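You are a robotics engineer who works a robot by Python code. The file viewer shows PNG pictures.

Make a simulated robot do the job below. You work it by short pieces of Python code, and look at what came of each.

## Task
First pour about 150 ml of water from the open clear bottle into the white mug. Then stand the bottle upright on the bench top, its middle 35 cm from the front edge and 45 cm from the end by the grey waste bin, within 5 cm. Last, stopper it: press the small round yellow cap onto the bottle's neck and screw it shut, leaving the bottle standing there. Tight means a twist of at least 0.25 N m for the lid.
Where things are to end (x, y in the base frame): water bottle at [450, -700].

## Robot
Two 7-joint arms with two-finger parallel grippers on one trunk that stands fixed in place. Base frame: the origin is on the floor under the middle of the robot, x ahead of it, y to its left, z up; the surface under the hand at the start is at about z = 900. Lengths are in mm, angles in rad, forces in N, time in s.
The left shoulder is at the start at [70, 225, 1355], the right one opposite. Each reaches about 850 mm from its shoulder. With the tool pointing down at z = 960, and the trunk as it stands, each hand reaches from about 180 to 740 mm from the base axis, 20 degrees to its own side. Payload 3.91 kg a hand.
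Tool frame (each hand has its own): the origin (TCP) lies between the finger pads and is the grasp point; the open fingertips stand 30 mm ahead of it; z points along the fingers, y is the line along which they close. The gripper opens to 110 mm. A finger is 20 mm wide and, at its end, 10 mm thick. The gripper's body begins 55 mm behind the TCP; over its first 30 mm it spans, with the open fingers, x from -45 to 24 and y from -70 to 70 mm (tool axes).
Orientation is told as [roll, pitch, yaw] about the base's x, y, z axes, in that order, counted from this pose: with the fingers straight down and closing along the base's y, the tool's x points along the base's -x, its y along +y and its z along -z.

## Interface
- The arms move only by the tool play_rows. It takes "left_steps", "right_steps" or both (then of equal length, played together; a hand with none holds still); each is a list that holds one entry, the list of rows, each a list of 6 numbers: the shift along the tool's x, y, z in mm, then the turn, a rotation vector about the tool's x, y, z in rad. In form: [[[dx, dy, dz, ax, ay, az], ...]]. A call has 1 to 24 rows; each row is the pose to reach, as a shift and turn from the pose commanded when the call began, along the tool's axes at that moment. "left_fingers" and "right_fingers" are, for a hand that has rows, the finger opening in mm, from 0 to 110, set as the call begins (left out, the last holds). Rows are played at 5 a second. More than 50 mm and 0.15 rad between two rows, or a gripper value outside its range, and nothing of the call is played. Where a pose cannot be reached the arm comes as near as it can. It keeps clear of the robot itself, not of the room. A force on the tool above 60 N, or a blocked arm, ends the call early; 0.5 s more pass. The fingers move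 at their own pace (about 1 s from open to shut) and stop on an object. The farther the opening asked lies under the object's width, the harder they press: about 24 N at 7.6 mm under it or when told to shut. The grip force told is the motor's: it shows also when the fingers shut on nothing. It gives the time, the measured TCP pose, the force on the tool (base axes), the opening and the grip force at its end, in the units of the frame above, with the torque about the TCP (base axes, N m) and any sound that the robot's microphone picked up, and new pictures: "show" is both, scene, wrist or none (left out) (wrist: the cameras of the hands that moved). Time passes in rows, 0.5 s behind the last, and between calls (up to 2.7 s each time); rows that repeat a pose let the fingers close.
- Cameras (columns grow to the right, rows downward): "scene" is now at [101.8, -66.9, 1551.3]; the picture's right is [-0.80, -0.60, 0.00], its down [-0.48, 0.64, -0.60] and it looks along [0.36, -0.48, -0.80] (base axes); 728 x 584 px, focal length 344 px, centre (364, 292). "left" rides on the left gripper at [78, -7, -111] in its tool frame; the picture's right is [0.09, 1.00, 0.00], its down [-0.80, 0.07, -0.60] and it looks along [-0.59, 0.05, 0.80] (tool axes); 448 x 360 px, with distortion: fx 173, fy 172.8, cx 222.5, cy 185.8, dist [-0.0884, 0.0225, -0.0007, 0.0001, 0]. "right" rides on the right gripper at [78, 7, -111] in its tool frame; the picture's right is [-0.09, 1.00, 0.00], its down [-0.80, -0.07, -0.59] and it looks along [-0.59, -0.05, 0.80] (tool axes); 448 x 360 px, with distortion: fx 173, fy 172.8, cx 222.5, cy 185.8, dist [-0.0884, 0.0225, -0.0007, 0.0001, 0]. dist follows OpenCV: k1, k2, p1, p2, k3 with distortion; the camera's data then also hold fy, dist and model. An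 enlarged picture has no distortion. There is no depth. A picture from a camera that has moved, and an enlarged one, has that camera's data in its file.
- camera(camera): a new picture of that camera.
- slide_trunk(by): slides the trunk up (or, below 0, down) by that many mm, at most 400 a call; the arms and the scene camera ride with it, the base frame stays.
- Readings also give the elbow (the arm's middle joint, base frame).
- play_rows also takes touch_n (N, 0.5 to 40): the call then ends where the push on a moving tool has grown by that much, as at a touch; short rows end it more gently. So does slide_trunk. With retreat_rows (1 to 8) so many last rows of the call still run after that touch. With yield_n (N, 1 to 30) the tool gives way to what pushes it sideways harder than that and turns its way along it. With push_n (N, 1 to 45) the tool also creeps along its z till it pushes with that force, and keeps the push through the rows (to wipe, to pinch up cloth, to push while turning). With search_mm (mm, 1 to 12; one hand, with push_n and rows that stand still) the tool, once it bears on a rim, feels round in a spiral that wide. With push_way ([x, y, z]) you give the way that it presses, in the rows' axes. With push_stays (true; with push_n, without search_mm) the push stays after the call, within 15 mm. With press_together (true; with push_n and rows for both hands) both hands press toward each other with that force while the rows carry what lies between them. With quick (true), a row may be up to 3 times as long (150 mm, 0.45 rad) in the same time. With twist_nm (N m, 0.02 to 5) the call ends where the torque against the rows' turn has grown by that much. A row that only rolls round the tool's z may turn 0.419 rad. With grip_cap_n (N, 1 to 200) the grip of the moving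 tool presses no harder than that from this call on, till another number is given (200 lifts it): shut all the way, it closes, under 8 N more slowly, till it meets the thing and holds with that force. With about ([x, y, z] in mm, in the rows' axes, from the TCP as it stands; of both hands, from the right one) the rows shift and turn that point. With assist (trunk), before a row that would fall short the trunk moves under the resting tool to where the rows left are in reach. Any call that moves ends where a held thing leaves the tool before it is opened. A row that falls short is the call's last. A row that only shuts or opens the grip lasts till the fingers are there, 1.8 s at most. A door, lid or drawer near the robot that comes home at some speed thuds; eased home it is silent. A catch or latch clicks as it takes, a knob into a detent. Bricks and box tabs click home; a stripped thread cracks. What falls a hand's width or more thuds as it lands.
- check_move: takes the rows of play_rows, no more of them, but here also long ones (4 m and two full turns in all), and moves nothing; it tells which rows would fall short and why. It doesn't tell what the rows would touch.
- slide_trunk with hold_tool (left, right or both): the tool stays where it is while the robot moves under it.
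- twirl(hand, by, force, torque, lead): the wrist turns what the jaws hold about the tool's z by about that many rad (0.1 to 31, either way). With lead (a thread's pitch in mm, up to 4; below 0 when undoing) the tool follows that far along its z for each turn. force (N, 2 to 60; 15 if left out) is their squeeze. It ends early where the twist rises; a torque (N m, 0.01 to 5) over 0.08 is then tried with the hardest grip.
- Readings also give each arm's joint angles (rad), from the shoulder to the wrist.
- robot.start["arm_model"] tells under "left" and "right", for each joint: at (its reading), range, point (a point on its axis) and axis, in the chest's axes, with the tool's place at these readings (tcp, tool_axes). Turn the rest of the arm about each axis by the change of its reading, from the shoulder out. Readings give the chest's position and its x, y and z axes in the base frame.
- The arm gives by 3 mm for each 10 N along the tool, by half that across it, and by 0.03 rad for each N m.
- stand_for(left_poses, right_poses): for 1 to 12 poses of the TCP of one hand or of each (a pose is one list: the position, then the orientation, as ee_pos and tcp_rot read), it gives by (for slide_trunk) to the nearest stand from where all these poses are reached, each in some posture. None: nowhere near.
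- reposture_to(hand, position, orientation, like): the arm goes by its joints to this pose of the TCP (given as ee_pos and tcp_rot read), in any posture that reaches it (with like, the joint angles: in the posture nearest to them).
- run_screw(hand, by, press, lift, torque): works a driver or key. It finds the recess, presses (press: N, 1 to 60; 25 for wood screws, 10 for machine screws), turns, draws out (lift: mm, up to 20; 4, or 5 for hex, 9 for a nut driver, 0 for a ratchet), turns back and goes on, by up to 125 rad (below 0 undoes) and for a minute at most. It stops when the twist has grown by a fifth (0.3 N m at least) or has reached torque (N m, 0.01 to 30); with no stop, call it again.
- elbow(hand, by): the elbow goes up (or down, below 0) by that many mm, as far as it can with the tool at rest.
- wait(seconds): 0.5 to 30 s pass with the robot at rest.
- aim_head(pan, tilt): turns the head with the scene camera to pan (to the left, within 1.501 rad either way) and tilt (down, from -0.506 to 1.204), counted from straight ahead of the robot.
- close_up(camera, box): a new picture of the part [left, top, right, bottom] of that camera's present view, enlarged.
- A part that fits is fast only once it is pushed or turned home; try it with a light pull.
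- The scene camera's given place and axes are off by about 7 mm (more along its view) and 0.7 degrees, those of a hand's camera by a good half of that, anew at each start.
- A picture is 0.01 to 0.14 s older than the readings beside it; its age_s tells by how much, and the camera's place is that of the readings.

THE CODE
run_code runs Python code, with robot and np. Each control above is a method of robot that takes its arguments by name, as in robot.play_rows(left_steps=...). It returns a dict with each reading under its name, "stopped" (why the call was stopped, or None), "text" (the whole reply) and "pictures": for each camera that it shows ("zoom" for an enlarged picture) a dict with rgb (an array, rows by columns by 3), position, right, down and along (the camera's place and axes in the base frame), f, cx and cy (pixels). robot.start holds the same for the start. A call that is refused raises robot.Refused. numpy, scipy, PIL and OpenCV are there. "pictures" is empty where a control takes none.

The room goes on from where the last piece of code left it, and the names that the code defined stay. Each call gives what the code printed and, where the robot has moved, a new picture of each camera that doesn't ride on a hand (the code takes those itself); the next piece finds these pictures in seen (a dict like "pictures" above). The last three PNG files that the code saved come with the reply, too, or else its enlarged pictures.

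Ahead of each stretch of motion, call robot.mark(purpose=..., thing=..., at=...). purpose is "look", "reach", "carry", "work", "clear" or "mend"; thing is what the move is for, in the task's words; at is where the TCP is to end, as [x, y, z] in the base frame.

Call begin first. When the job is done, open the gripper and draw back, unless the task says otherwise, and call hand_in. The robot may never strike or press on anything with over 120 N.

Request:
begin()

```text
The code runs in /workdir/runs/start0.
t: 0.0
left_ee_pos: [444.3, -17.9, 1262.9]
left_tcp_rot: [0.0, 0.001, 0.001]
left_wrist_force: [0.6, 0.2, 0.4]
left_torque: [0.0, 0.0, -0.02]
left_opening: 109.9
left_grasp_force: 0.0
left_joint angles: [2.618, 0.01, -2.272, 1.723, -0.719, 0.941, -2.962]
left_elbow: [232.4, 215.5, 1608.0]
right_ee_pos: [331.1, -470.0, 1266.7]
right_tcp_rot: [0.002, 0.0, 0.003]
right_wrist_force: [-0.7, -0.3, -0.2]
right_torque: [0.03, -0.01, -0.04]
right_opening: 110.2
right_grasp_force: 0.0
right_joint angles: [0.314, 2.234, -0.208, 1.974, -1.452, 0.637, 1.834]
right_elbow: [36.2, -462.0, 1529.2]
trunk travel left (down, up): [-850.0, 90.0]
chest position: [4.1, -3.2, 1355.1]
chest axes: [[1.0, 0.0004, -0.0029], [-0.0004, 1.0, 0.0021], [0.0029, -0.0021, 1.0]]
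head pan, tilt: [-0.932, 0.922]
at 0 s; pictures: scene
```

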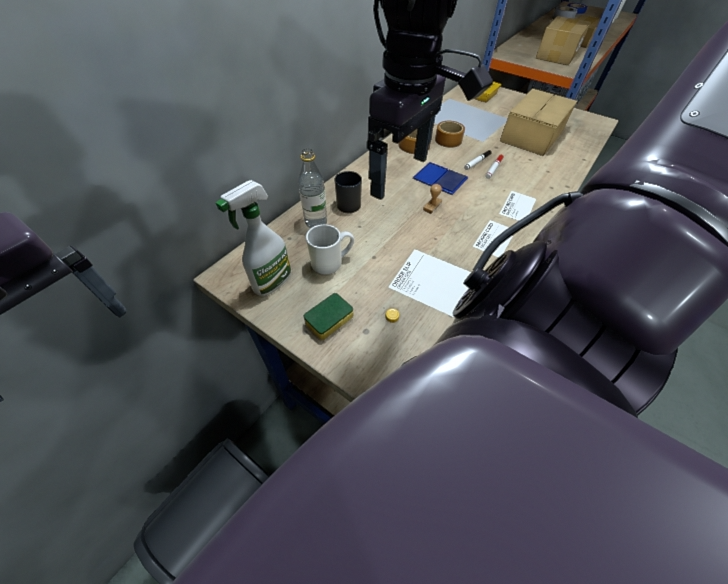

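```python
import numpy as np, json
from PIL import Image
print(robot.start.keys())
for k,v in robot.start.items():
    if k not in('pictures','text'): print(k,v)
p=robot.start['pictures']['scene']
print({k:v for k,v in p.items() if k!='rgb'})
r=robot.close_up(camera='scene',box=[190,130,430,350]); Image.fromarray(r['pictures']['zoom']['rgb']).save('z.png')
print({k:v for k,v in r['pictures']['zoom'].items() if k!='rgb'})
for c in('left','right'):
    r=robot.camera(camera=c); Image.fromarray(r['pictures'][c]['rgb']).save(c+'.png'); print({k:v for k,v in r['pictures'][c].items() if k!='rgb'})
```

```text
dict_keys(['stopped', 'text', 't', 'left_ee_pos', 'left_tcp_rot', 'left_wrist_force', 'left_torque', 'left_opening', 'left_grasp_force', 'left_joint angles', 'left_elbow', 'right_ee_pos', 'right_tcp_rot', 'right_wrist_force', 'right_torque', 'right_opening', 'right_grasp_force', 'right_joint angles', 'right_elbow', 'trunk travel left (down, up)', 'chest position', 'chest axes', 'head pan, tilt', 'pictures', 'arm_model'])
stopped None
t 0.0
left_ee_pos [444.3, -17.9, 1262.9]
left_tcp_rot [0.0, 0.001, 0.001]
left_wrist_force [0.6, 0.2, 0.4]
left_torque [0.0, 0.0, -0.02]
left_opening 109.9
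left_grasp_force 0.0
left_joint angles [2.618, 0.01, -2.272, 1.723, -0.719, 0.941, -2.962]
left_elbow [232.4, 215.5, 1608.0]
right_ee_pos [331.1, -470.0, 1266.7]
right_tcp_rot [0.002, 0.0, 0.003]
right_wrist_force [-0.7, -0.3, -0.2]
right_torque [0.03, -0.01, -0.04]
right_opening 110.2
right_grasp_force 0.0
right_joint angles [0.314, 2.234, -0.208, 1.974, -1.452, 0.637, 1.834]
right_elbow [36.2, -462.0, 1529.2]
trunk travel left (down, up) [-850.0, 90.0]
chest position [4.1, -3.2, 1355.1]
chest axes [[1.0, 0.0004, -0.0029], [-0.0004, 1.0, 0.0021], [0.0029, -0.0021, 1.0]]
head pan, tilt [-0.932, 0.922]
arm_model {'left': {'at': [2.61887, 0.01082, -2.27207, 1.72229, -0.7189, 0.94038, -2.96182], 'range': [[-1.15192, 2.96706], [-0.40143, 2.56563], [-2.56563, 2.56563], [0.03491, 2.51327], [-1.46608, 1.46608], [-2.00713, 2.00713], [-3.00197, 3.00197]], 'point': [[66.1, 157.9, 0.1], [66.1, 227.9, -0.1], [110.8, 229.0, 78.0], [226.4, 216.4, 254.0], [375.4, -1.7, 145.1], [435.2, -12.6, 101.2], [435.5, -12.8, 46.2]], 'axis': [[0.0, -1.0, 0.0021], [-0.8679, 0.0011, 0.4967], [-0.4967, -0.0127, -0.8678], [0.6596, 0.6443, -0.387], [-0.5762, 0.1029, -0.8108], [0.1786, 0.9839, -0.0021], [-0.0048, 0.003, 1.0]], 'slides': [False, False, False, False, False, False, False], 'tcp': [436.2, -13.2, -88.8], 'tool_axes': [[-1.0, -0.0003, -0.0048], [-0.0003, 1.0, -0.003], [0.0048, -0.003, -1.0]]}, 'right': {'at': [0.31398, 2.23315, -0.20822, 1.97309, -1.45194, 0.6367, 1.83469], 'range': [[-1.15192, 2.96706], [-0.40143, 2.56563], [-2.56563, 2.56563], [0.03491, 2.51327], [-1.46608, 1.46608], [-2.00713, 2.00713], [-3.00197, 3.00197]], 'point': [[66.1, -152.1, 0.7], [66.1, -222.1, 0.9], [48.8, -293.0, 53.6], [28.2, -460.9, 179.7], [310.8, -421.8, 165.7], [322.8, -465.0, 105.6], [323.1, -465.2, 50.6]],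 'axis': [[0.0, -1.0, 0.0021], [-0.9502, -0.0007, -0.3117], [-0.1917, -0.7873, 0.5861], [-0.044, 0.6034, 0.7962], [0.2075, -0.7741, 0.5981], [0.9651, 0.2618, 0.0039], [0.005, -0.0033, -1.0]], 'slides': [False, False, False, False, False, False, False], 'tcp': [323.7, -465.6, -84.4], 'tool_axes': [[-1.0, -0.0009, -0.005], [-0.0009, 1.0, -0.0033], [0.005, -0.0033, -1.0]]}}
{'position': array([ 101.8,  -66.9, 1551.3]), 'right': array([-0.8027, -0.5964,  0.0011]), 'down': array([-0.4767,  0.6406, -0.602 ]), 'along': array([ 0.3583, -0.4838, -0.7985]), 'f': 344.2, 'cx': 364.0, 'cy': 292.0, 'age_s': 0.037}
{'position': array([ 101.8,  -66.9, 1551.3]), 'right': array([-0.8027, -0.5964,  0.0011]), 'down': array([-0.4767,  0.6406, -0.602 ]), 'along': array([ 0.3583, -0.4838, -0.7985]), 'f': 913.7, 'cx': 507.3, 'cy': 430.0, 'age_s': 0.037}
{'position': array([ 364.2,  -27.1, 1373.7]), 'right': array([-8.840e-02,  9.961e-01,  5.000e-04]), 'down': array([0.801 , 0.0709, 0.5944]), 'along': array([ 0.592 ,  0.0529, -0.8041]), 'f': 173.0, 'cx': 222.5, 'cy': 185.8, 'fy': 172.8, 'dist': array([-0.0884,  0.0225, -0.0007,  0.0001,  0.    ]), 'model': 'radial', 'age_s': 0.032}
{'position': array([ 254. , -462.9, 1378.1]), 'right': array([ 0.0871,  0.9962, -0.    ]), 'down': array([ 0.8017, -0.0701,  0.5936]), 'along': array([ 0.5914, -0.0517, -0.8048]), 'f': 173.0, 'cx': 222.5, 'cy': 185.8, 'fy': 172.8, 'dist': array([-0.0884,  0.0225, -0.0007,  0.0001,  0.    ]), 'model': 'radial', 'age_s': 0.023}
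at 0 s; pictures: z.png, left.png, right.png
```

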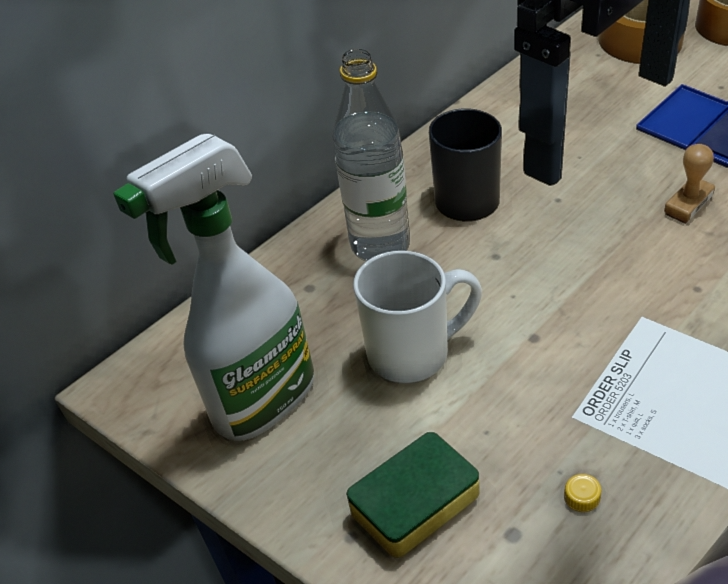

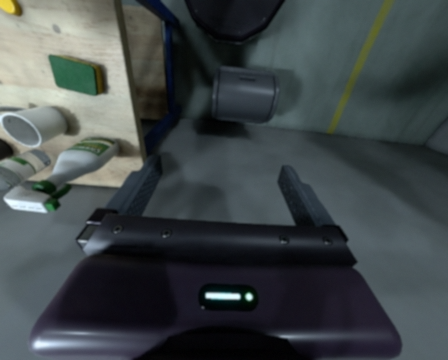

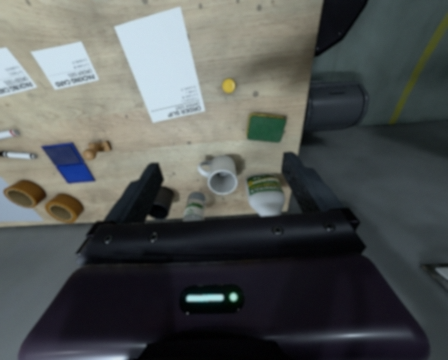

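```python
import cv2
from scipy.spatial.transform import Rotation as Rot
np.set_printoptions(precision=3,suppress=True)
def ray(p,u,v):
    if 'dist' in p and p['dist'] is not None:
        K=np.array([[p['f'],0,p['cx']],[0,p.get('fy',p['f']),p['cy']],[0,0,1]])
        x,y=cv2.undistortPoints(np.array([[[u,v]]],float),K,np.array(p['dist'],float))[0,0]
    else:
        x=(u-p['cx'])/p['f']; y=(v-p['cy'])/p['f']
    d=np.array(p['right'])*x+np.array(p['down'])*y+np.array(p['along'])
    return np.array(p['position'],float),d/np.linalg.norm(d)
def onz(p,u,v,z):
    o,d=ray(p,u,v); return o+d*(z-o[2])/d[2]
def proj(p,X):
    X=np.atleast_2d(np.array(X,float))-np.array(p['position'])
    c=np.stack([X@p['right'],X@p['down'],X@p['along']],1)
    if 'dist' in p and p['dist'] is not None:
        K=np.array([[p['f'],0,p['cx']],[0,p.get('fy',p['f']),p['cy']],[0,0,1]])
        return cv2.projectPoints(c,np.zeros(3),np.zeros(3),K,np.array(p['dist'],float))[0][:,0]
    return np.stack([c[:,0]/c[:,2]*p['f']+p['cx'],c[:,1]/c[:,2]*p['f']+p['cy']],1)
def tri(*rays):
    A=np.zeros((3,3));b=np.zeros(3)
    for o,d in rays:
        M=np.eye(3)-np.outer(d,d);A+=M;b+=M@o
    X=np.linalg.solve(A,b)
    return X,[float(np.linalg.norm(np.cross(X-o,d))) for o,d in rays]
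Z={}
def zoom(name,cam,box):
    r=robot.close_up(camera=cam,box=box); p=r['pictures']['zoom']; Z[name]=p
    Image.fromarray(p['rgb']).save(name+'.png'); print(name,p['rgb'].shape,p['f'],p['cx'],p['cy']); return p
S0=robot.start['pictures']['scene']
zoom('s_bottle','scene',[260,140,380,240])
zoom('s_mug','scene',[280,200,380,285])
zoom('r_mid','right',[140,130,300,240])
```

```text
s_bottle (584, 728, 3) 2010.2 621.0 887.7
s_mug (584, 728, 3) 2365.0 597.6 632.1
r_mid (358, 448, 3) 471.4 231.3 181.2
at 0 s; pictures: s_bottle.png, s_mug.png, r_mid.png
```

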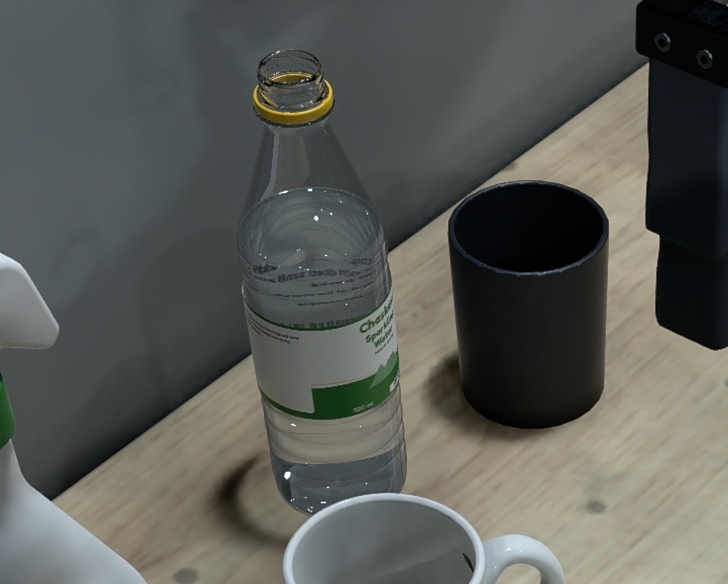

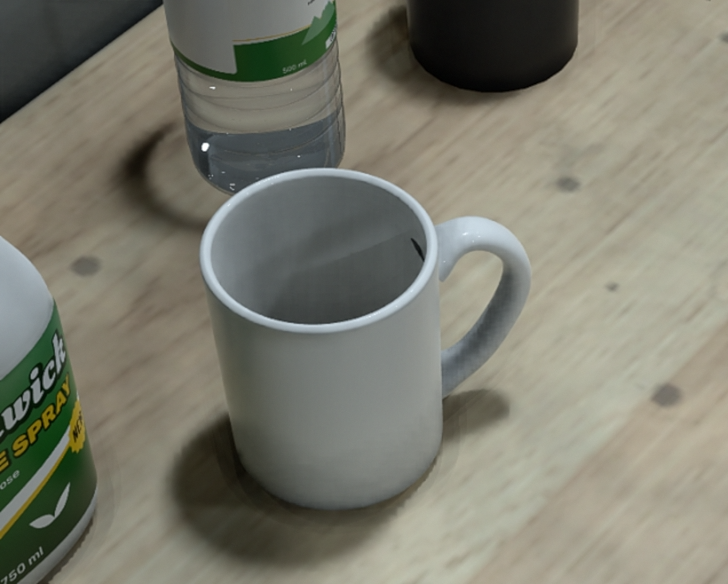

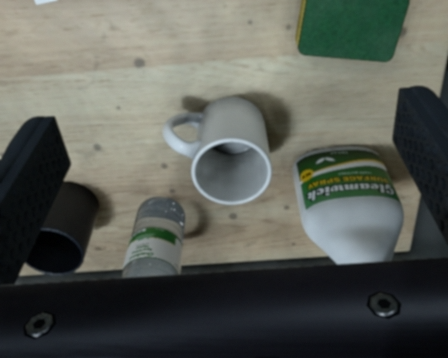

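```python
zoom('s_cap','scene',[362,290,422,340])
zoom('r_cap','right',[198,62,258,110])
zoom('l_mid','left',[0,90,130,220])
```

```text
s_cap (584, 728, 3) 4020.5 37.0 23.4
r_cap (358, 448, 3) 1182.5 184.6 885.6
l_mid (358, 448, 3) 436.4 644.0 263.1
at 0 s; pictures: s_cap.png, r_cap.png, l_mid.png
```

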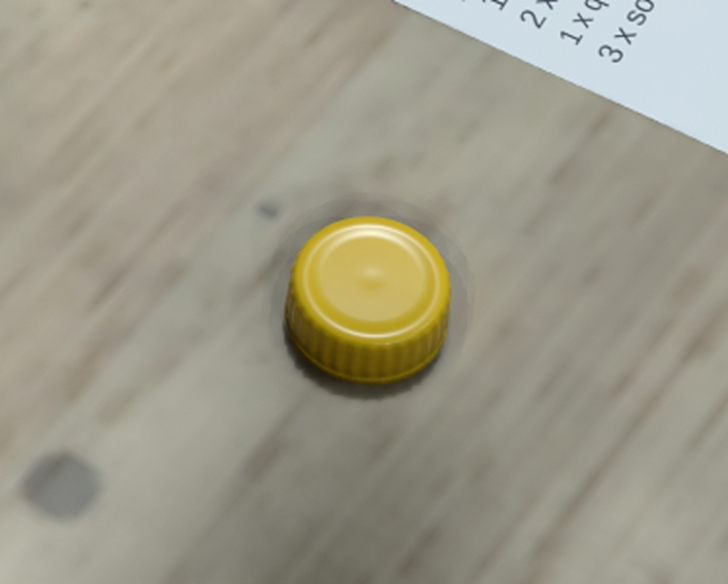

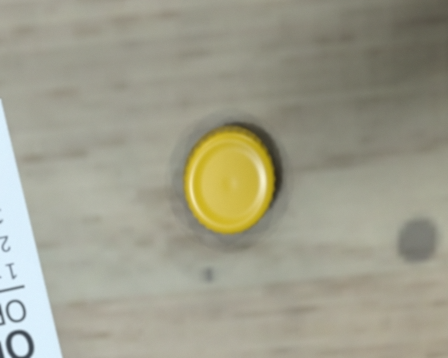

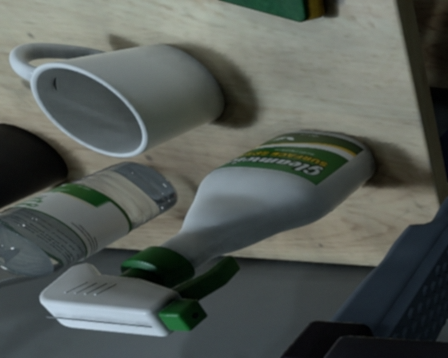

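```python
print('cap top',tri(ray(Z['s_cap'],372,277),ray(Z['r_cap'],230,184)))
print('knot',tri(ray(Z['s_cap'],62,485),ray(Z['r_cap'],418,240)))
print('knot2',tri(ray(Z['s_cap'],267,210),ray(Z['r_cap'],208,274)))
print('mug rim',tri(ray(Z['s_mug'],320,250),ray(Z['r_mid'],231,172),ray(Z['l_mid'],89,108)))
print('mug rim',tri(ray(Z['s_mug'],320,250),ray(Z['r_mid'],231,172)))
for n,uv in dict(corner=(196,279),front1=(352,401),far=(617,119),spray=(268,287),spg=(329,317),blk=(349,205),bot=(317,226),mug=(326,265),paper=(417,250),paper2=(389,286),stamp=(432,207)).items():
    print(n,onz(S0,*uv,900))
print(onz(Z['s_cap'],372,277,912),onz(Z['r_cap'],230,184,912))
zoom('s_mark','scene',[304,218,354,258])
zoom('s_top','scene',[285,143,335,183])
zoom('l_mug','left',[0,100,60,148])
```

```text
cap top (array([ 304.176, -450.939,  900.353]), [1.0561464584899445, 1.056146458489959])
knot (array([ 328.936, -383.205,  888.72 ]), [0.8791657680951169, 0.879165768095079])
knot2 (array([ 334.388, -460.605,  885.334]), [1.3316997779504764, 1.3316997779504733])
mug rim (array([ 522.152, -483.948,  995.44 ]), [5.91409155914999, 3.11215705054295, 3.7853064016427522])
mug rim (array([ 533.149, -487.701,  981.089]), [0.6679498496032004, 0.6679498496030573])
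corner [ 746.214 -248.874  900.   ]
front1 [ 256.744 -238.186  900.   ]
far [  112.168 -1703.514   900.   ]
spray [ 587.437 -336.274  900.   ]
spg [ 415.18 -358.11  900.  ]
blk [ 619.477 -691.338  900.   ]
bot [ 634.985 -567.562  900.   ]
mug [ 521.594 -472.734  900.   ]
paper [ 364.942 -654.342  900.   ]
paper2 [ 356.647 -511.846  900.   ]
stamp [ 420.061 -828.686  900.   ]
[ 301.565 -443.798  912.   ] [ 301.972 -451.564  912.   ]
s_mark (584, 728, 3) 5011.8 873.6 1078.2
s_top (584, 728, 3) 5011.8 1150.2 2170.2
l_mug (358, 448, 3) 1121.2 1579.1 613.8
at 0 s; pictures: s_mark.png, s_top.png, l_mug.png
```

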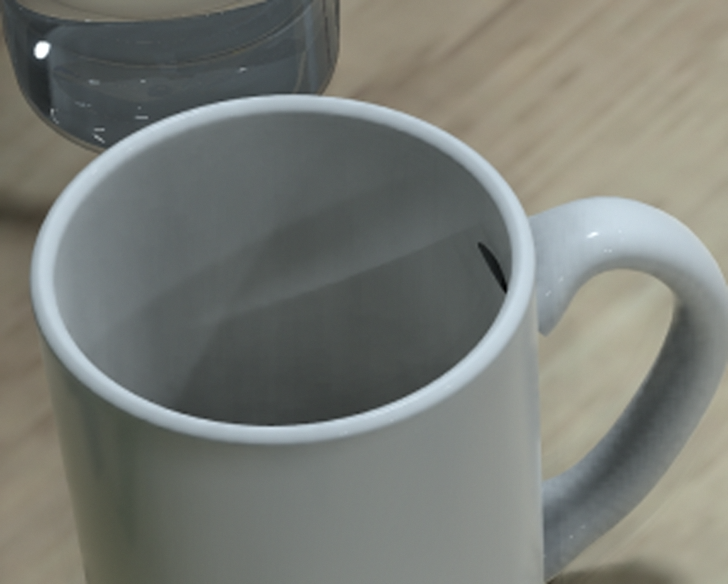

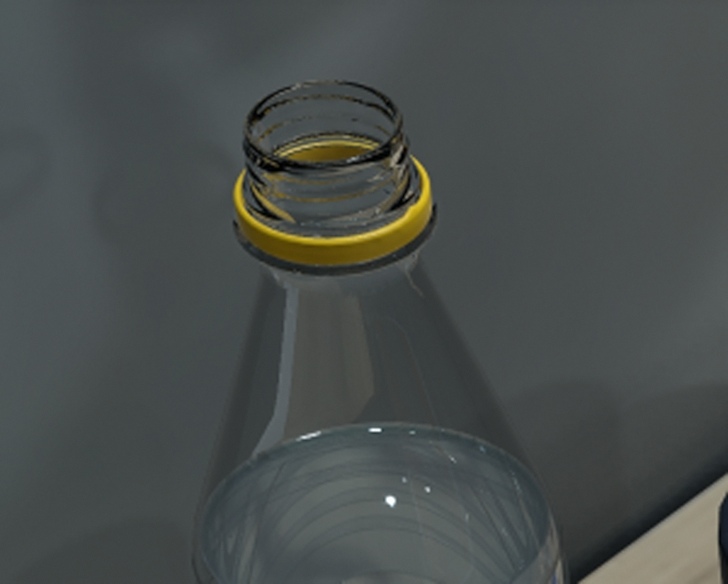

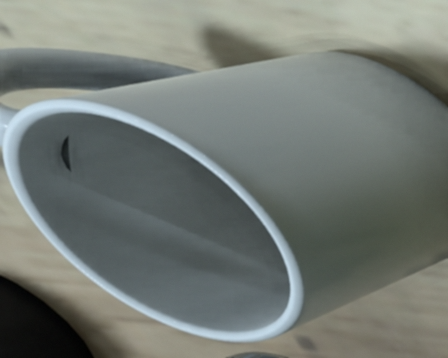

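```python
def zq(cam,box):
    return robot.close_up(camera=cam,box=box)['pictures']['zoom']
def tiles(cam,boxes): return [zq(cam,b) for b in boxes]
TS=tiles('scene',[[x,y,x+180,y+144] for x in(180,300,420) for y in(120,200,280)])
TR=tiles('right',[[x,y,x+150,y+120] for x in(0,100,200) for y in(0,100)])
TL=tiles('left',[[x,y,x+120,y+96] for x in(0,60) for y in(0,60,120)])
XR=(100,780);YR=(-1000,-200)
def ortho(T,z,s=1.0):
    xs=np.arange(XR[1],XR[0],-s);ys=np.arange(YR[1],YR[0],-s)
    Yg,Xg=np.meshgrid(ys,xs);P=np.stack([Xg.ravel(),Yg.ravel(),np.full(Xg.size,z)],1)
    out=np.zeros(Xg.shape+(3,),np.uint8);best=np.full(Xg.shape,-1.0)
    for p in T:
        uv=proj(p,P).reshape(Xg.shape+(2,)).astype(np.float32);h,w=p['rgb'].shape[:2]
        m=np.minimum(np.minimum(uv[...,0],w-1-uv[...,0]),np.minimum(uv[...,1],h-1-uv[...,1]))
        im=cv2.remap(p['rgb'],uv[...,0],uv[...,1],cv2.INTER_LINEAR)
        k=(m>best)&(m>0);out[k]=im[k];best[k]=m[k]
    return out
OS,OR_,OL=[ortho(T,895) for T in(TS,TR,TL)]
for n,o in zip(('os','or','ol'),(OS,OR_,OL)): Image.fromarray(o).save(n+'.png')
```

```text
at 0 s; pictures: os.png, or.png, ol.png
```

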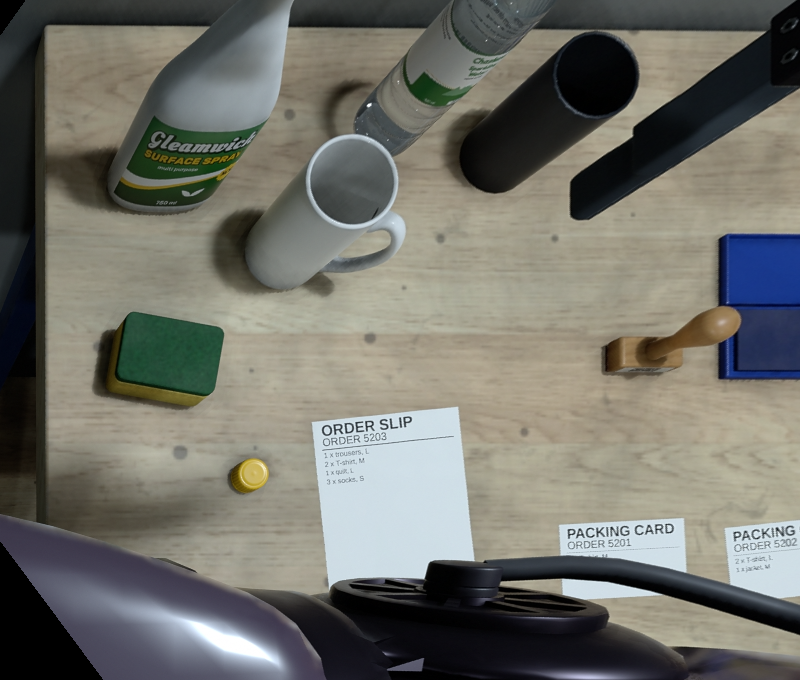

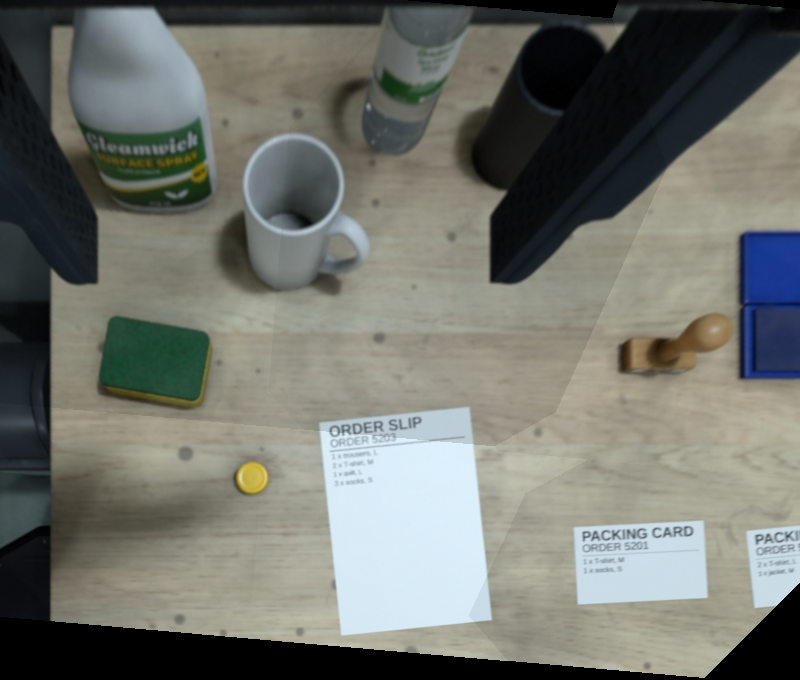

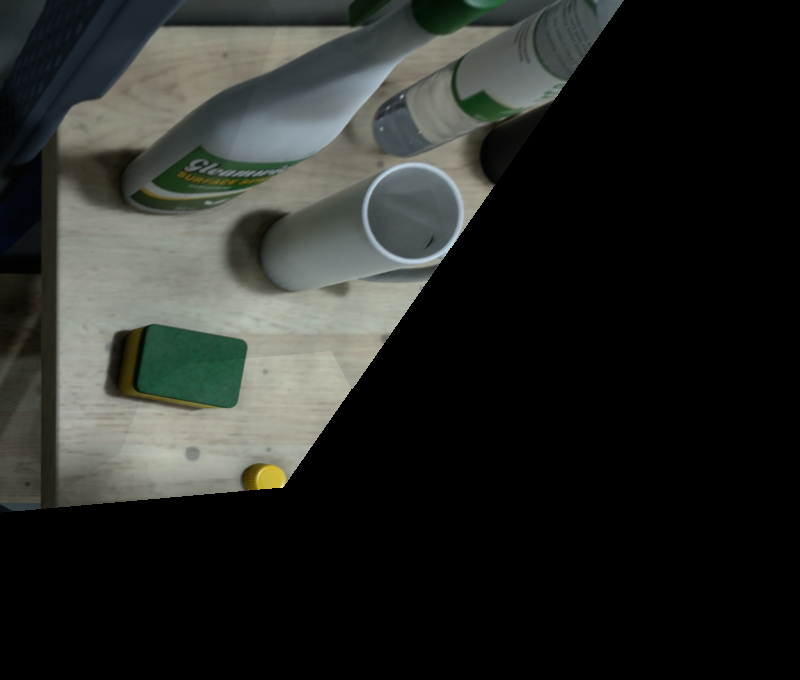

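```python
from scipy.optimize import least_squares
def g(o): 
    a=cv2.cvtColor(o,cv2.COLOR_RGB2GRAY).astype(np.float32); a=cv2.GaussianBlur(a,(0,0),1.5); return a-cv2.GaussianBlur(a,(0,0),10)
def match(A,B,c,r,guess=(0,0),hw=13,sr=14):
    t=A[r-hw:r+hw+1,c-hw:c+hw+1]; c2,r2=c+guess[0],r+guess[1]
    if min(c2,r2)-hw-sr<0: return None
    w=B[r2-hw-sr:r2+hw+sr+1,c2-hw-sr:c2+hw+sr+1]
    if w.shape!=(2*(hw+sr)+1,)*2: return None
    m=cv2.matchTemplate(w,t,cv2.TM_CCOEFF_NORMED); _,mx,_,(i,j)=cv2.minMaxLoc(m)
    if not(0<i<2*sr and 0<j<2*sr): return None
    di=0.5*(m[j,i-1]-m[j,i+1])/(m[j,i-1]-2*mx+m[j,i+1]);dj=0.5*(m[j-1,i]-m[j+1,i])/(m[j-1,i]-2*mx+m[j+1,i])
    return c2+i-sr+di,r2+j-sr+dj,mx
GS,GR,GL=g(OS),g(OR_),g(OL)
pts=[(180,452),(369,338),(440,238),(289,115),(313,422),(458,407),(560,524),(683,518),(725,527),(525,430),(405,286),(554,238),(258,449),(101,345),(218,122),(46,26),(686,597),(215,55),(340,428),(600,532)]
def o2w(c,r): return np.array([XR[1]-r,YR[1]-c,895.])
base={'scene':S0,'right':TR[0],'left':TL[0]}
OBS=[] # (point id, cam name, position, axes, direction in cam coords)
def camR(p): return np.stack([p['right'],p['down'],p['along']],1).astype(float)
def obs_world(pid,cam,p,X):
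    c=camR(p).T@(X-p['position']); OBS.append((pid,cam,np.array(p['position'],float),camR(p),c[:2]/c[2]))
for i,(c,r) in enumerate(pts):
    a=match(GS,GR,c,r,(int(c*0.022+2),0)); b=match(GS,GL,c,r,(12,1))
    print(i,(c,r),None if a is None else np.round(np.array(a)-[c,r,0],2),None if b is None else np.round(np.array(b)-[c,r,0],2))
    ok=[(n,m) for n,m in(('right',a),('left',b)) if m is not None and m[2]>0.8]
    if ok:
        obs_world(i,'scene',S0,o2w(c,r))
        for n,m in ok: obs_world(i,n,base[n],o2w(m[0],m[1]))
```

```text
0 (180, 452) [5.29 1.32 0.99] [12.23  1.26  1.  ]
1 (369, 338) [ 9.17 -0.28  1.  ] [23.02  1.82  0.37]
2 (440, 238) [11.17 -1.47  0.99] [24.24 -0.73  0.34]
3 (289, 115) [ 8.18 -0.96  0.84] [-0.94  1.82  0.43]
4 (313, 422) [7.5  0.65 0.9 ] [ 3.73 -7.07  0.46]
5 (458, 407) [11.36  0.17  0.99] None
6 (560, 524) [14.87  2.51  0.98] None
7 (683, 518) [19.56  2.63  0.98] None
8 (725, 527) [21.84  3.01  0.99] None
9 (525, 430) [13.89  0.94  0.91] None
10 (405, 286) [10.03 -0.84  0.98] None
11 (554, 238) [11.06 -3.27  0.33] [ 7.99 -9.    1.  ]
12 (258, 449) [-0.33  3.18  0.82] [15.37  6.27  0.67]
13 (101, 345) [2.39 1.19 0.95] [12.1   0.69  0.99]
14 (218, 122) [  9.44 -12.01   0.37] None
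15 (46, 26) None None
16 (686, 597) None None
17 (215, 55) [11.24  8.33  0.49] [21.53 13.53  0.63]
18 (340, 428) [7.94 0.61 0.9 ] None
19 (600, 532) [16.02  2.5   0.9 ] None
at 0 s; pictures: none, as the robot has not moved
```

```python
OBS=[o for o in OBS if o[0] not in(11,12)]
R0=np.diag([-1.,1,-1])
def rpy2R(r): return Rot.from_euler('xyz',r).as_matrix()@R0
def R2rpy(R): return Rot.from_matrix(R@R0).as_euler('xyz')
def pose(st,h): return np.array(st[h+'_ee_pos'],float),rpy2R(st[h+'_tcp_rot'])
def draw(p,P,name,col=(255,0,0),img=None,rad=2):
    im=(p['rgb'] if img is None else img).copy()
    for u,v in proj(p,P):
        if abs(u)<5000 and abs(v)<5000: cv2.circle(im,(int(round(u)),int(round(v))),rad,col,-1)
    if name: Image.fromarray(im).save(name+'.png')
    return im
def tips(st,h):
    t,R=pose(st,h);w=st[h+'_opening']/2
    return np.array([t+R@[x,s*y,30] for s in(1,-1) for x in(-10,10) for y in(w,w+10)])
a=zq('scene',[355,130,445,205]);Z['s_rf']=a;draw(a,tips(robot.start,'right'),'a')
b=zq('scene',[80,275,140,325]);Z['s_lf']=b;draw(b,tips(robot.start,'left'),'b')
print(proj(a,tips(robot.start,'right')),proj(b,tips(robot.start,'left')))
c=zq('right',[110,120,330,230]);Z['r_f']=c;draw(c,tips(robot.start,'right'),'c');print(proj(c,tips(robot.start,'right')))
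```

```text
[[164.326 478.494]
 [133.285 505.215]
 [252.081 518.382]
 [221.457 545.883]
 [470.597 214.846]
 [495.506 193.403]
 [553.786 247.445]
 [578.287 225.443]] [[ -872.555  1297.803]
 [-1008.691  1393.371]
 [ -765.928  1440.551]
 [ -903.51   1540.445]
 [  397.07    406.517]
 [  495.323   337.543]
 [  512.82    512.089]
 [  611.452   440.476]]
[[344.121 164.887]
 [365.194 163.283]
 [349.103 126.263]
 [371.852 124.391]
 [121.016 181.874]
 [101.563 183.356]
 [108.989 146.025]
 [ 88.116 147.743]]
at 0 s; pictures: a.png, b.png, c.png
```

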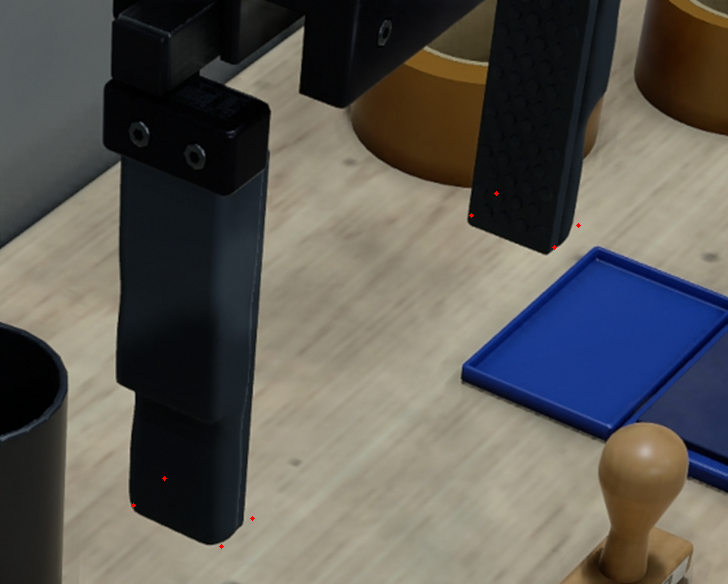

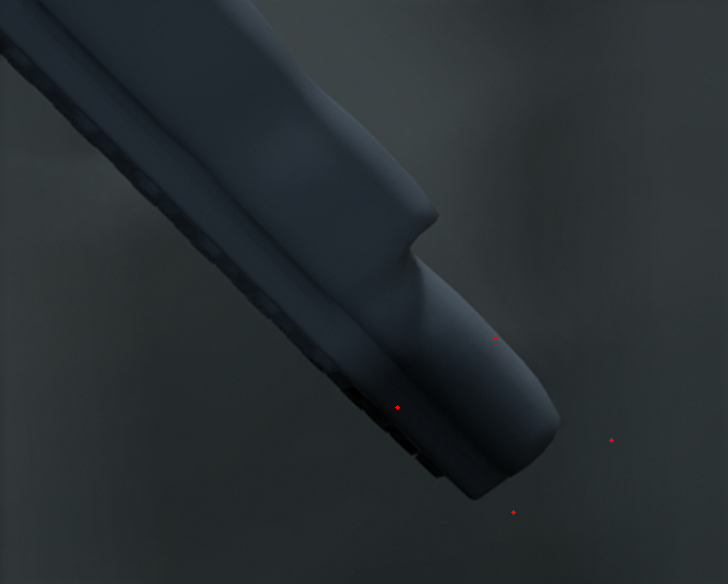

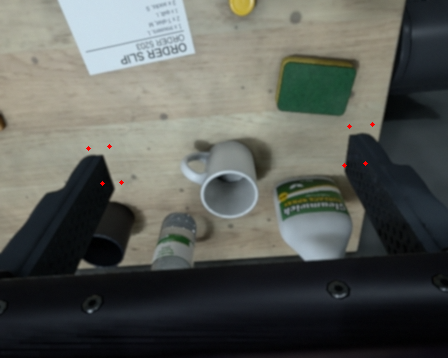

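```python
def obs_px(pid,cam,p,u,v):
    o,d=ray(p,u,v); obs_world(pid,cam,p,o+d*100)
KNOWN={}
tr=tips(robot.start,'right');tl=tips(robot.start,'left')
KNOWN['rf4']=tr[4];KNOWN['rf6']=tr[6];KNOWN['rf2']=tr[2];KNOWN['lf6']=tl[6];KNOWN['rf0']=tr[0]
obs_px('rf4','scene',Z['s_rf'],467,223);obs_px('rf6','scene',Z['s_rf'],549,255);obs_px('rf2','scene',Z['s_rf'],243,524)
obs_px('lf6','scene',Z['s_lf'],475,500)
obs_px('rf2','right',Z['r_f'],350,135);obs_px('rf6','right',Z['r_f'],102,156);obs_px('rf0','right',Z['r_f'],345,171);obs_px('rf4','right',Z['r_f'],114,190)
# mug rim centre, from the rectified views
obs_world('mug','scene',S0,o2w(352.5,181));obs_world('mug','right',TR[0],o2w(294.5,183));obs_world('mug','left',TL[0],o2w(413,214.5))
obs_world('corner','scene',S0,o2w(46,26));obs_world('corner','right',TR[0],o2w(51.5,26))
CAMS=['scene','right','left']
OFF={c:np.zeros(6) for c in CAMS}
PLANE=lambda pid: isinstance(pid,int) or pid=='corner' or str(pid).startswith('T')
def BA(verbose=True,zs=2.0):
    global PT,ZT
    ids=sorted({o[0] for o in OBS},key=str);X0=[]
    for i in ids:
        if i in KNOWN: X0.append(KNOWN[i]);continue
        rs=[(o[2],(o[3]@np.r_[o[4],1])/np.linalg.norm(np.r_[o[4],1])) for o in OBS if o[0]==i]
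        X0.append(tri(*rs)[0] if len(rs)>1 else rs[0][0]+rs[0][1]*(900-rs[0][0][2])/rs[0][1][2])
    ix={i:k for k,i in enumerate(ids)}
    def f(x,split=False):
        off={c:x[6*k:6*k+6] for k,c in enumerate(CAMS)};zt=x[18];X=x[19:].reshape(-1,3);r=[]
        Ro={c:Rot.from_rotvec(off[c][3:]).as_matrix() for c in CAMS}
        for pid,cam,pos,R,uv in OBS:
            c=Ro[cam].T@(R.T@(X[ix[pid]]-pos)-off[cam][:3]); r+=list((c[:2]/c[2]-uv)/0.0012)
        if split: return np.array(r).reshape(-1,2)
        for c in CAMS:
            k=1 if c=='scene' else .6
            r+=list(off[c][:3]/(np.array([4,4,6])*k))+list(off[c][3:]/(0.008*k))
        for i in ids:
            if i in KNOWN: r+=list((X[ix[i]]-KNOWN[i])/1.0)
            elif PLANE(i): r.append((X[ix[i]][2]-zt)/0.3)
        r.append((zt-900)/zs)
        return np.array(r)
    x0=np.r_[np.concatenate([OFF[c] for c in CAMS]),900,np.ravel(X0)]
    s=least_squares(f,x0,loss='soft_l1',f_scale=2,x_scale='jac')
    for k,c in enumerate(CAMS): OFF[c]=s.x[6*k:6*k+6]
    ZT=s.x[18];PT={i:s.x[19:].reshape(-1,3)[ix[i]] for i in ids}
    if verbose:
        print('cost',s.cost,'table',ZT)
        for c in CAMS: print(c,OFF[c][:3],np.degrees(OFF[c][3:]))
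        res=f(s.x,True);print('worst',[(OBS[k][0],OBS[k][1],res[k].round(1)) for k in np.argsort(-np.abs(res).max(1))[:4]])
def fix(p,cam):
    q=dict(p);R=camR(p);R2=R@Rot.from_rotvec(OFF[cam][3:]).as_matrix()
    q['position']=np.array(p['position'])+R@OFF[cam][:3];q['right'],q['down'],q['along']=R2.T
    return q
BA()
for i in('mug','corner',4,5,0): print(i,PT[i])
print('slip width',np.linalg.norm(PT[4]-PT[5]))
print('cap',tri(ray(fix(Z['s_cap'],'scene'),372,277),ray(fix(Z['r_cap'],'right'),230,184)))
```

```text
cost 12.914058401117934 table 899.1303893032061
scene [-3.214  2.366  2.676] [ 0.437  0.53  -0.165]
right [ 1.041 -5.043  3.893] [-0.286  0.131  0.072]
left [ 3.565 -0.452 -1.403] [ 0.197  0.361 -0.154]
worst [(13, 'right', array([-1. ,  0.9])), ('rf6', 'scene', array([-0.9, -0.5])), (13, 'left', array([ 0.6, -0.9])), (3, 'scene', array([ 0.6, -0.1]))]
mug [ 523.616 -485.521  993.554]
corner [ 747.194 -252.01   899.101]
4 [ 356.041 -517.086  899.128]
5 [ 371.191 -662.82   899.131]
0 [ 325.986 -384.392  899.076]
slip width 146.51844732411496
cap (array([ 301.572, -449.685,  912.08 ]), [0.5508557314082445, 0.5508557314082072])
at 0 s; pictures: none, as the robot has not moved
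```

```python
def zf(name,cam,box,save=True,gain=None):
    p=fix(zq(cam,box),cam);Z[name]=p
    if save:
        im=p['rgb']
        if gain: im=(255*(im/255.)**gain).astype(np.uint8)
        Image.fromarray(im).save(name+'.png')
    return p
zf('sb1','scene',[275,143,345,199],gain=.7);zf('sb2','scene',[280,180,350,236],gain=.7);zf('rb','right',[170,185,220,225],gain=.7)
```

```text
at 0 s; pictures: sb1.png, sb2.png, rb.png
```

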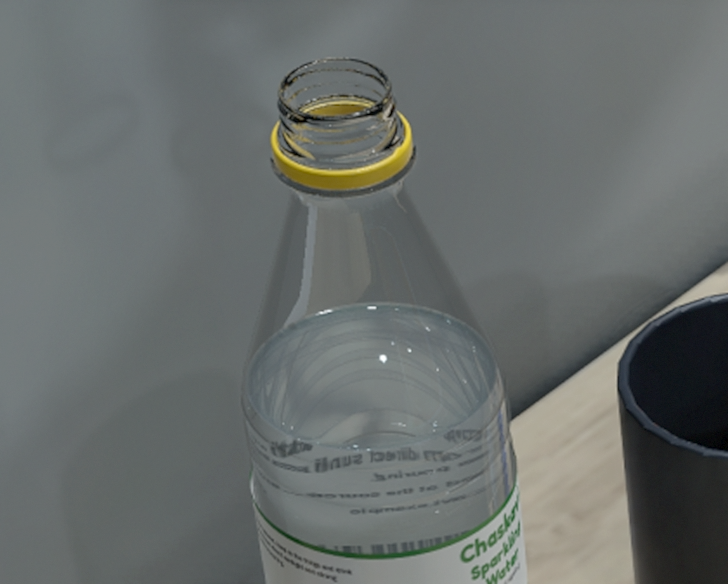

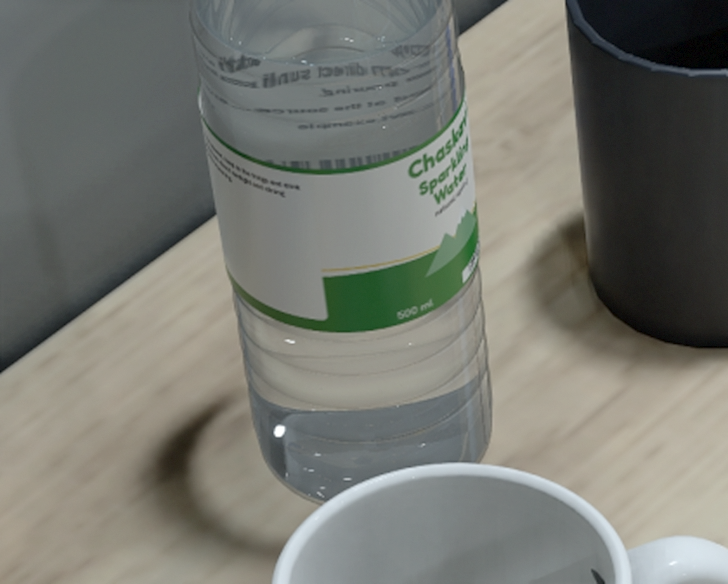

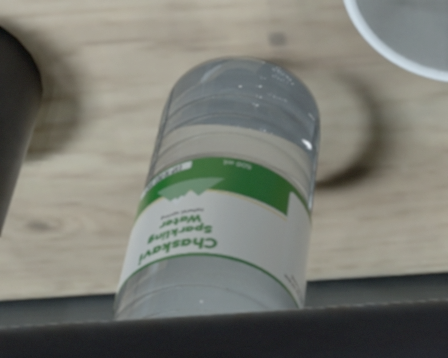

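```python
def hdist(p,u,v,c):
    o,d=ray(p,u,v);n=np.array([-d[1],d[0]]);n/=np.linalg.norm(n);return n@(c-o[:2])
E=[('sb2',203,130),('sb2',214,210),('sb2',226,270),('sb2',466,100),('sb2',474,180),('sb2',480,260),('rb',138,215),('rb',122,270),('rb',311,220),('rb',306,280)]
s=least_squares(lambda x:[abs(hdist(Z[n],u,v,x[:2]))-x[2] for n,u,v in E],[650,-590,32]);print(s.x,s.fun);B=s.x[:2]
def axis_h(p,u,v,c):
    o,d=ray(p,u,v);t=(c-o[:2])@d[:2]/(d[:2]@d[:2]);X=o+t*d;return X[2]-899.5,np.linalg.norm(X[:2]-c)
for n,u,v in[('top',335,90),('ring',342,140),('water',374,377),('L',279,97),('R',391,84),('ringL',272,143),('ringR',413,132),('wl',246,392),('wr',504,365)]: print(n,axis_h(Z['sb1'],u,v,B))
def circ(c,z,r,n=60):
    a=np.linspace(0,2*np.pi,n,endpoint=False);return np.stack([c[0]+r*np.cos(a),c[1]+r*np.sin(a),np.full(n,z)],1)
# outline: each silhouette ray bounds r(h)
sil=[(291,195),(285,225),(272,265),(259,310),(247,355),(242,395),(245,440),(251,480),(404,183),(420,215),(445,260),(470,302),(494,345),(508,390),(513,440),(519,490)]
hs=np.arange(100,215,5.)
for side in(sil[:8],sil[8:]):
    out=[]
    for h in hs:
        out.append(min(np.linalg.norm(onz(Z['sb1'],*(np.array(side[k])*(1-t)+np.array(side[k+1])*t),899.5+h)[:2]-B) for k in range(7) for t in np.linspace(0,1,20)))
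    print(np.c_[hs,out].round(1).tolist())
```

```text
[ 647.58  -586.649   32.291] [-0.031  0.514  0.005  0.26   0.361 -0.044 -0.728  0.166 -0.577  0.074]
top (np.float64(212.00160982842544), np.float64(0.422367317068931))
ring (np.float64(199.90478571135782), np.float64(0.538229273033122))
water (np.float64(138.38261012168687), np.float64(0.84983102999812))
L (np.float64(211.55219221530797), np.float64(12.04644770345664))
R (np.float64(212.45491069775994), np.float64(12.894640092697658))
ringL (np.float64(200.78012612720022), np.float64(15.044096191824798))
ringR (np.float64(200.6123034442253), np.float64(16.556968674254495))
wl (np.float64(138.28148965318542), np.float64(29.634237079224704))
wr (np.float64(139.3254587384422), np.float64(31.927629127127446))
[[100.0, 37.4], [105.0, 34.2], [110.0, 32.3], [115.0, 31.8], [120.0, 31.8], [125.0, 31.7], [130.0, 31.3], [135.0, 30.8], [140.0, 29.6], [145.0, 28.3], [150.0, 26.5], [155.0, 24.6], [160.0, 22.7], [165.0, 20.7], [170.0, 18.7], [175.0, 16.6], [180.0, 14.6], [185.0, 13.1], [190.0, 13.1], [195.0, 17.4], [200.0, 23.8], [205.0, 31.0], [210.0, 38.7]]
[[100.0, 33.1], [105.0, 32.6], [110.0, 32.5], [115.0, 32.4], [120.0, 32.4], [125.0, 32.3], [130.0, 32.3], [135.0, 31.6], [140.0, 30.7], [145.0, 29.0], [150.0, 27.1], [155.0, 25.2], [160.0, 23.2], [165.0, 21.2], [170.0, 19.3], [175.0, 17.4], [180.0, 15.7], [185.0, 14.0], [190.0, 13.6], [195.0, 17.3], [200.0, 23.4], [205.0, 30.5], [210.0, 38.0]]
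at 0 s; pictures: none, as the robot has not moved
```

```python
p=zf('sg','scene',[320,0,540,200],save=False)
t,R=pose(robot.start,'right')
im=(255*(p['rgb']/255.)**.55).astype(np.uint8)
def box(im,p,t,R,lo,hi,col):
    C=np.array([[x,y,z] for x in(lo[0],hi[0]) for y in(lo[1],hi[1]) for z in(lo[2],hi[2])]);uv=proj(p,t+C@R.T)
    for i in range(8):
        for j in range(i):
            if bin(i^j).count('1')==1: cv2.line(im,tuple(np.round(uv[i]).astype(int)),tuple(np.round(uv[j]).astype(int)),col,1)
Image.fromarray(im).save('sg0.png')
box(im,p,t,R,(-45,-70,-85),(24,70,-55),(0,255,0))
im=draw(p,[t+R@[78,7,-111],t+R@[0,0,-135],t+R@[0,0,-190]],'sg',img=im,rad=3)
# volume held against tilt
PH=np.array([0,1,4,10,14,125,130,135,140,145,150,160,170,180,185,190,212.]);PR=np.array([0,24,28,31.3,32,32,31.8,31.2,30.1,28.6,26.8,23,19,15,13.5,12.5,12.5])
def held(th,wall=0.5,rl=11.0):
    h=np.linspace(1,212,2000);r=np.interp(h,PH,PR)-wall;r[h>190]=rl
    # below level of lip:  h cos - u sin <= 212 cos - rl sin  (u toward low side)
    u0=np.clip(((h-212)*np.cos(th)/np.sin(th)+rl)/r,-1,1)
    return np.trapezoid(r*r*(np.arccos(u0)-u0*np.sqrt(1-u0*u0)),h)/1000
h=np.linspace(1,139,1000);V0=np.trapezoid(np.pi*(np.interp(h,PH,PR)-.5)**2,h)/1000;print('V0',V0,'cap',held(0.01))
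for d in range(60,96,2): print(d,round(V0-held(np.radians(d)),1),end=' | ')
```

```text
V0 422.47357807456757 cap 504.2793478735826
60 -71.9 | 62 -68.9 | 64 -64.7 | 66 -59.2 | 68 -52.1 | 70 -43.0 | 72 -31.5 | 74 -16.5 | 76 3.2 | 78 30.1 | 80 65.9 | 82 107.8 | 84 152.8 | 86 198.9 | 88 244.8 | 90 289.1 | 92 330.4 | 94 366.6 |
at 0 s; pictures: sg0.png, sg.png
```

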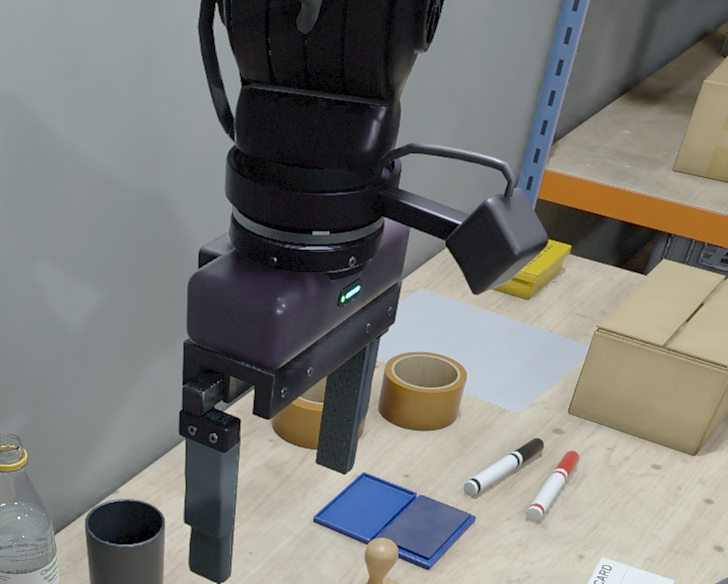

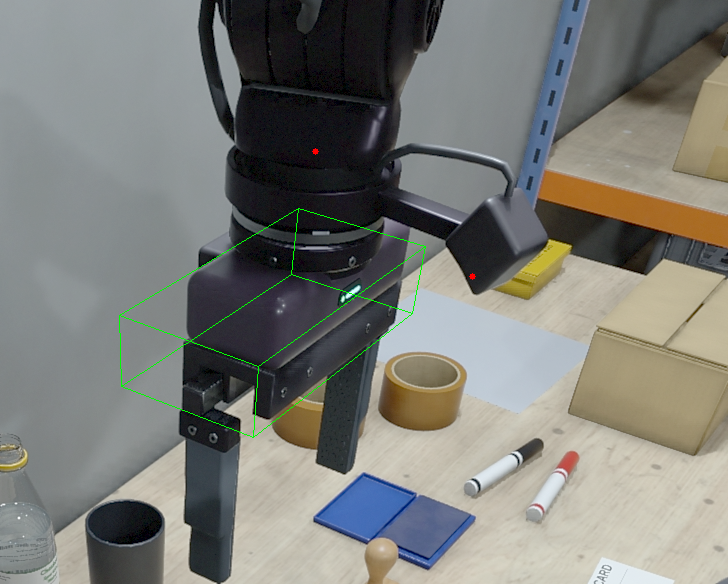

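```python
ZB=899.5
def side(yaw,alpha): return rpy2R([0,-np.radians(90-alpha),np.radians(yaw)])
def rows_from(cur,poses):
    t,R=cur
    return [[float(v) for v in np.r_[R.T@(p-t),Rot.from_matrix(R.T@Q).as_rotvec()]] for p,Q in poses]
CUR=pose(robot.start,'right')
MUG=np.array([523.6,-485.5,993.6]);ALPHA=20;HG=105
def pour_pose(psi,th,lip):
    # lip: place of the low side of the mouth
    a=np.radians(psi);ax=np.array([np.cos(a),np.sin(a),0]);fw=np.array([-np.sin(a),np.cos(a),0])
    T=Rot.from_rotvec(-ax*np.radians(th)).as_matrix()
    return lip-T@(np.array([0,0,212-HG])+fw*11.5),T@side(psi,ALPHA)
def lip_at(psi,back,up):
    a=np.radians(psi);return MUG-back*np.array([-np.sin(a),np.cos(a),0])+[0,0,up]
for yaw in(0,8,15):
    Rg=side(yaw,ALPHA);G=np.r_[B,ZB+HG]
    psi=-25
    P=[(G-Rg[:,2]*110+[0,0,30],Rg),(G,Rg),(G+[0,0,110],Rg),(np.array([490,-620,ZB+HG+100]),side(psi,ALPHA)),pour_pose(psi,70,lip_at(psi,14,45)),pour_pose(psi,86,lip_at(psi,14,30)),pour_pose(psi,50,lip_at(psi,40,70)),(np.array([450,-700,ZB+HG]),side(psi,ALPHA)),(np.array([450,-700,ZB+HG])-side(psi,ALPHA)[:,2]*80,side(psi,ALPHA))]
    r=robot.check_move(right_steps=[rows_from(CUR,P)]);print(yaw,r['text'])
print(robot.stand_for(right_poses=[[450,-700,1135,0,0,0],[302,-450,930,0,0,0]])['text'])
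print(robot.stand_for(left_poses=[[440,-680,1000,0,-1.3,-1.15]])['text'])
```

```text
0 every row is in reach
8 every row is in reach
15 every row is in reach
by: 0.0
by: None
at 0 s; pictures: scene
```

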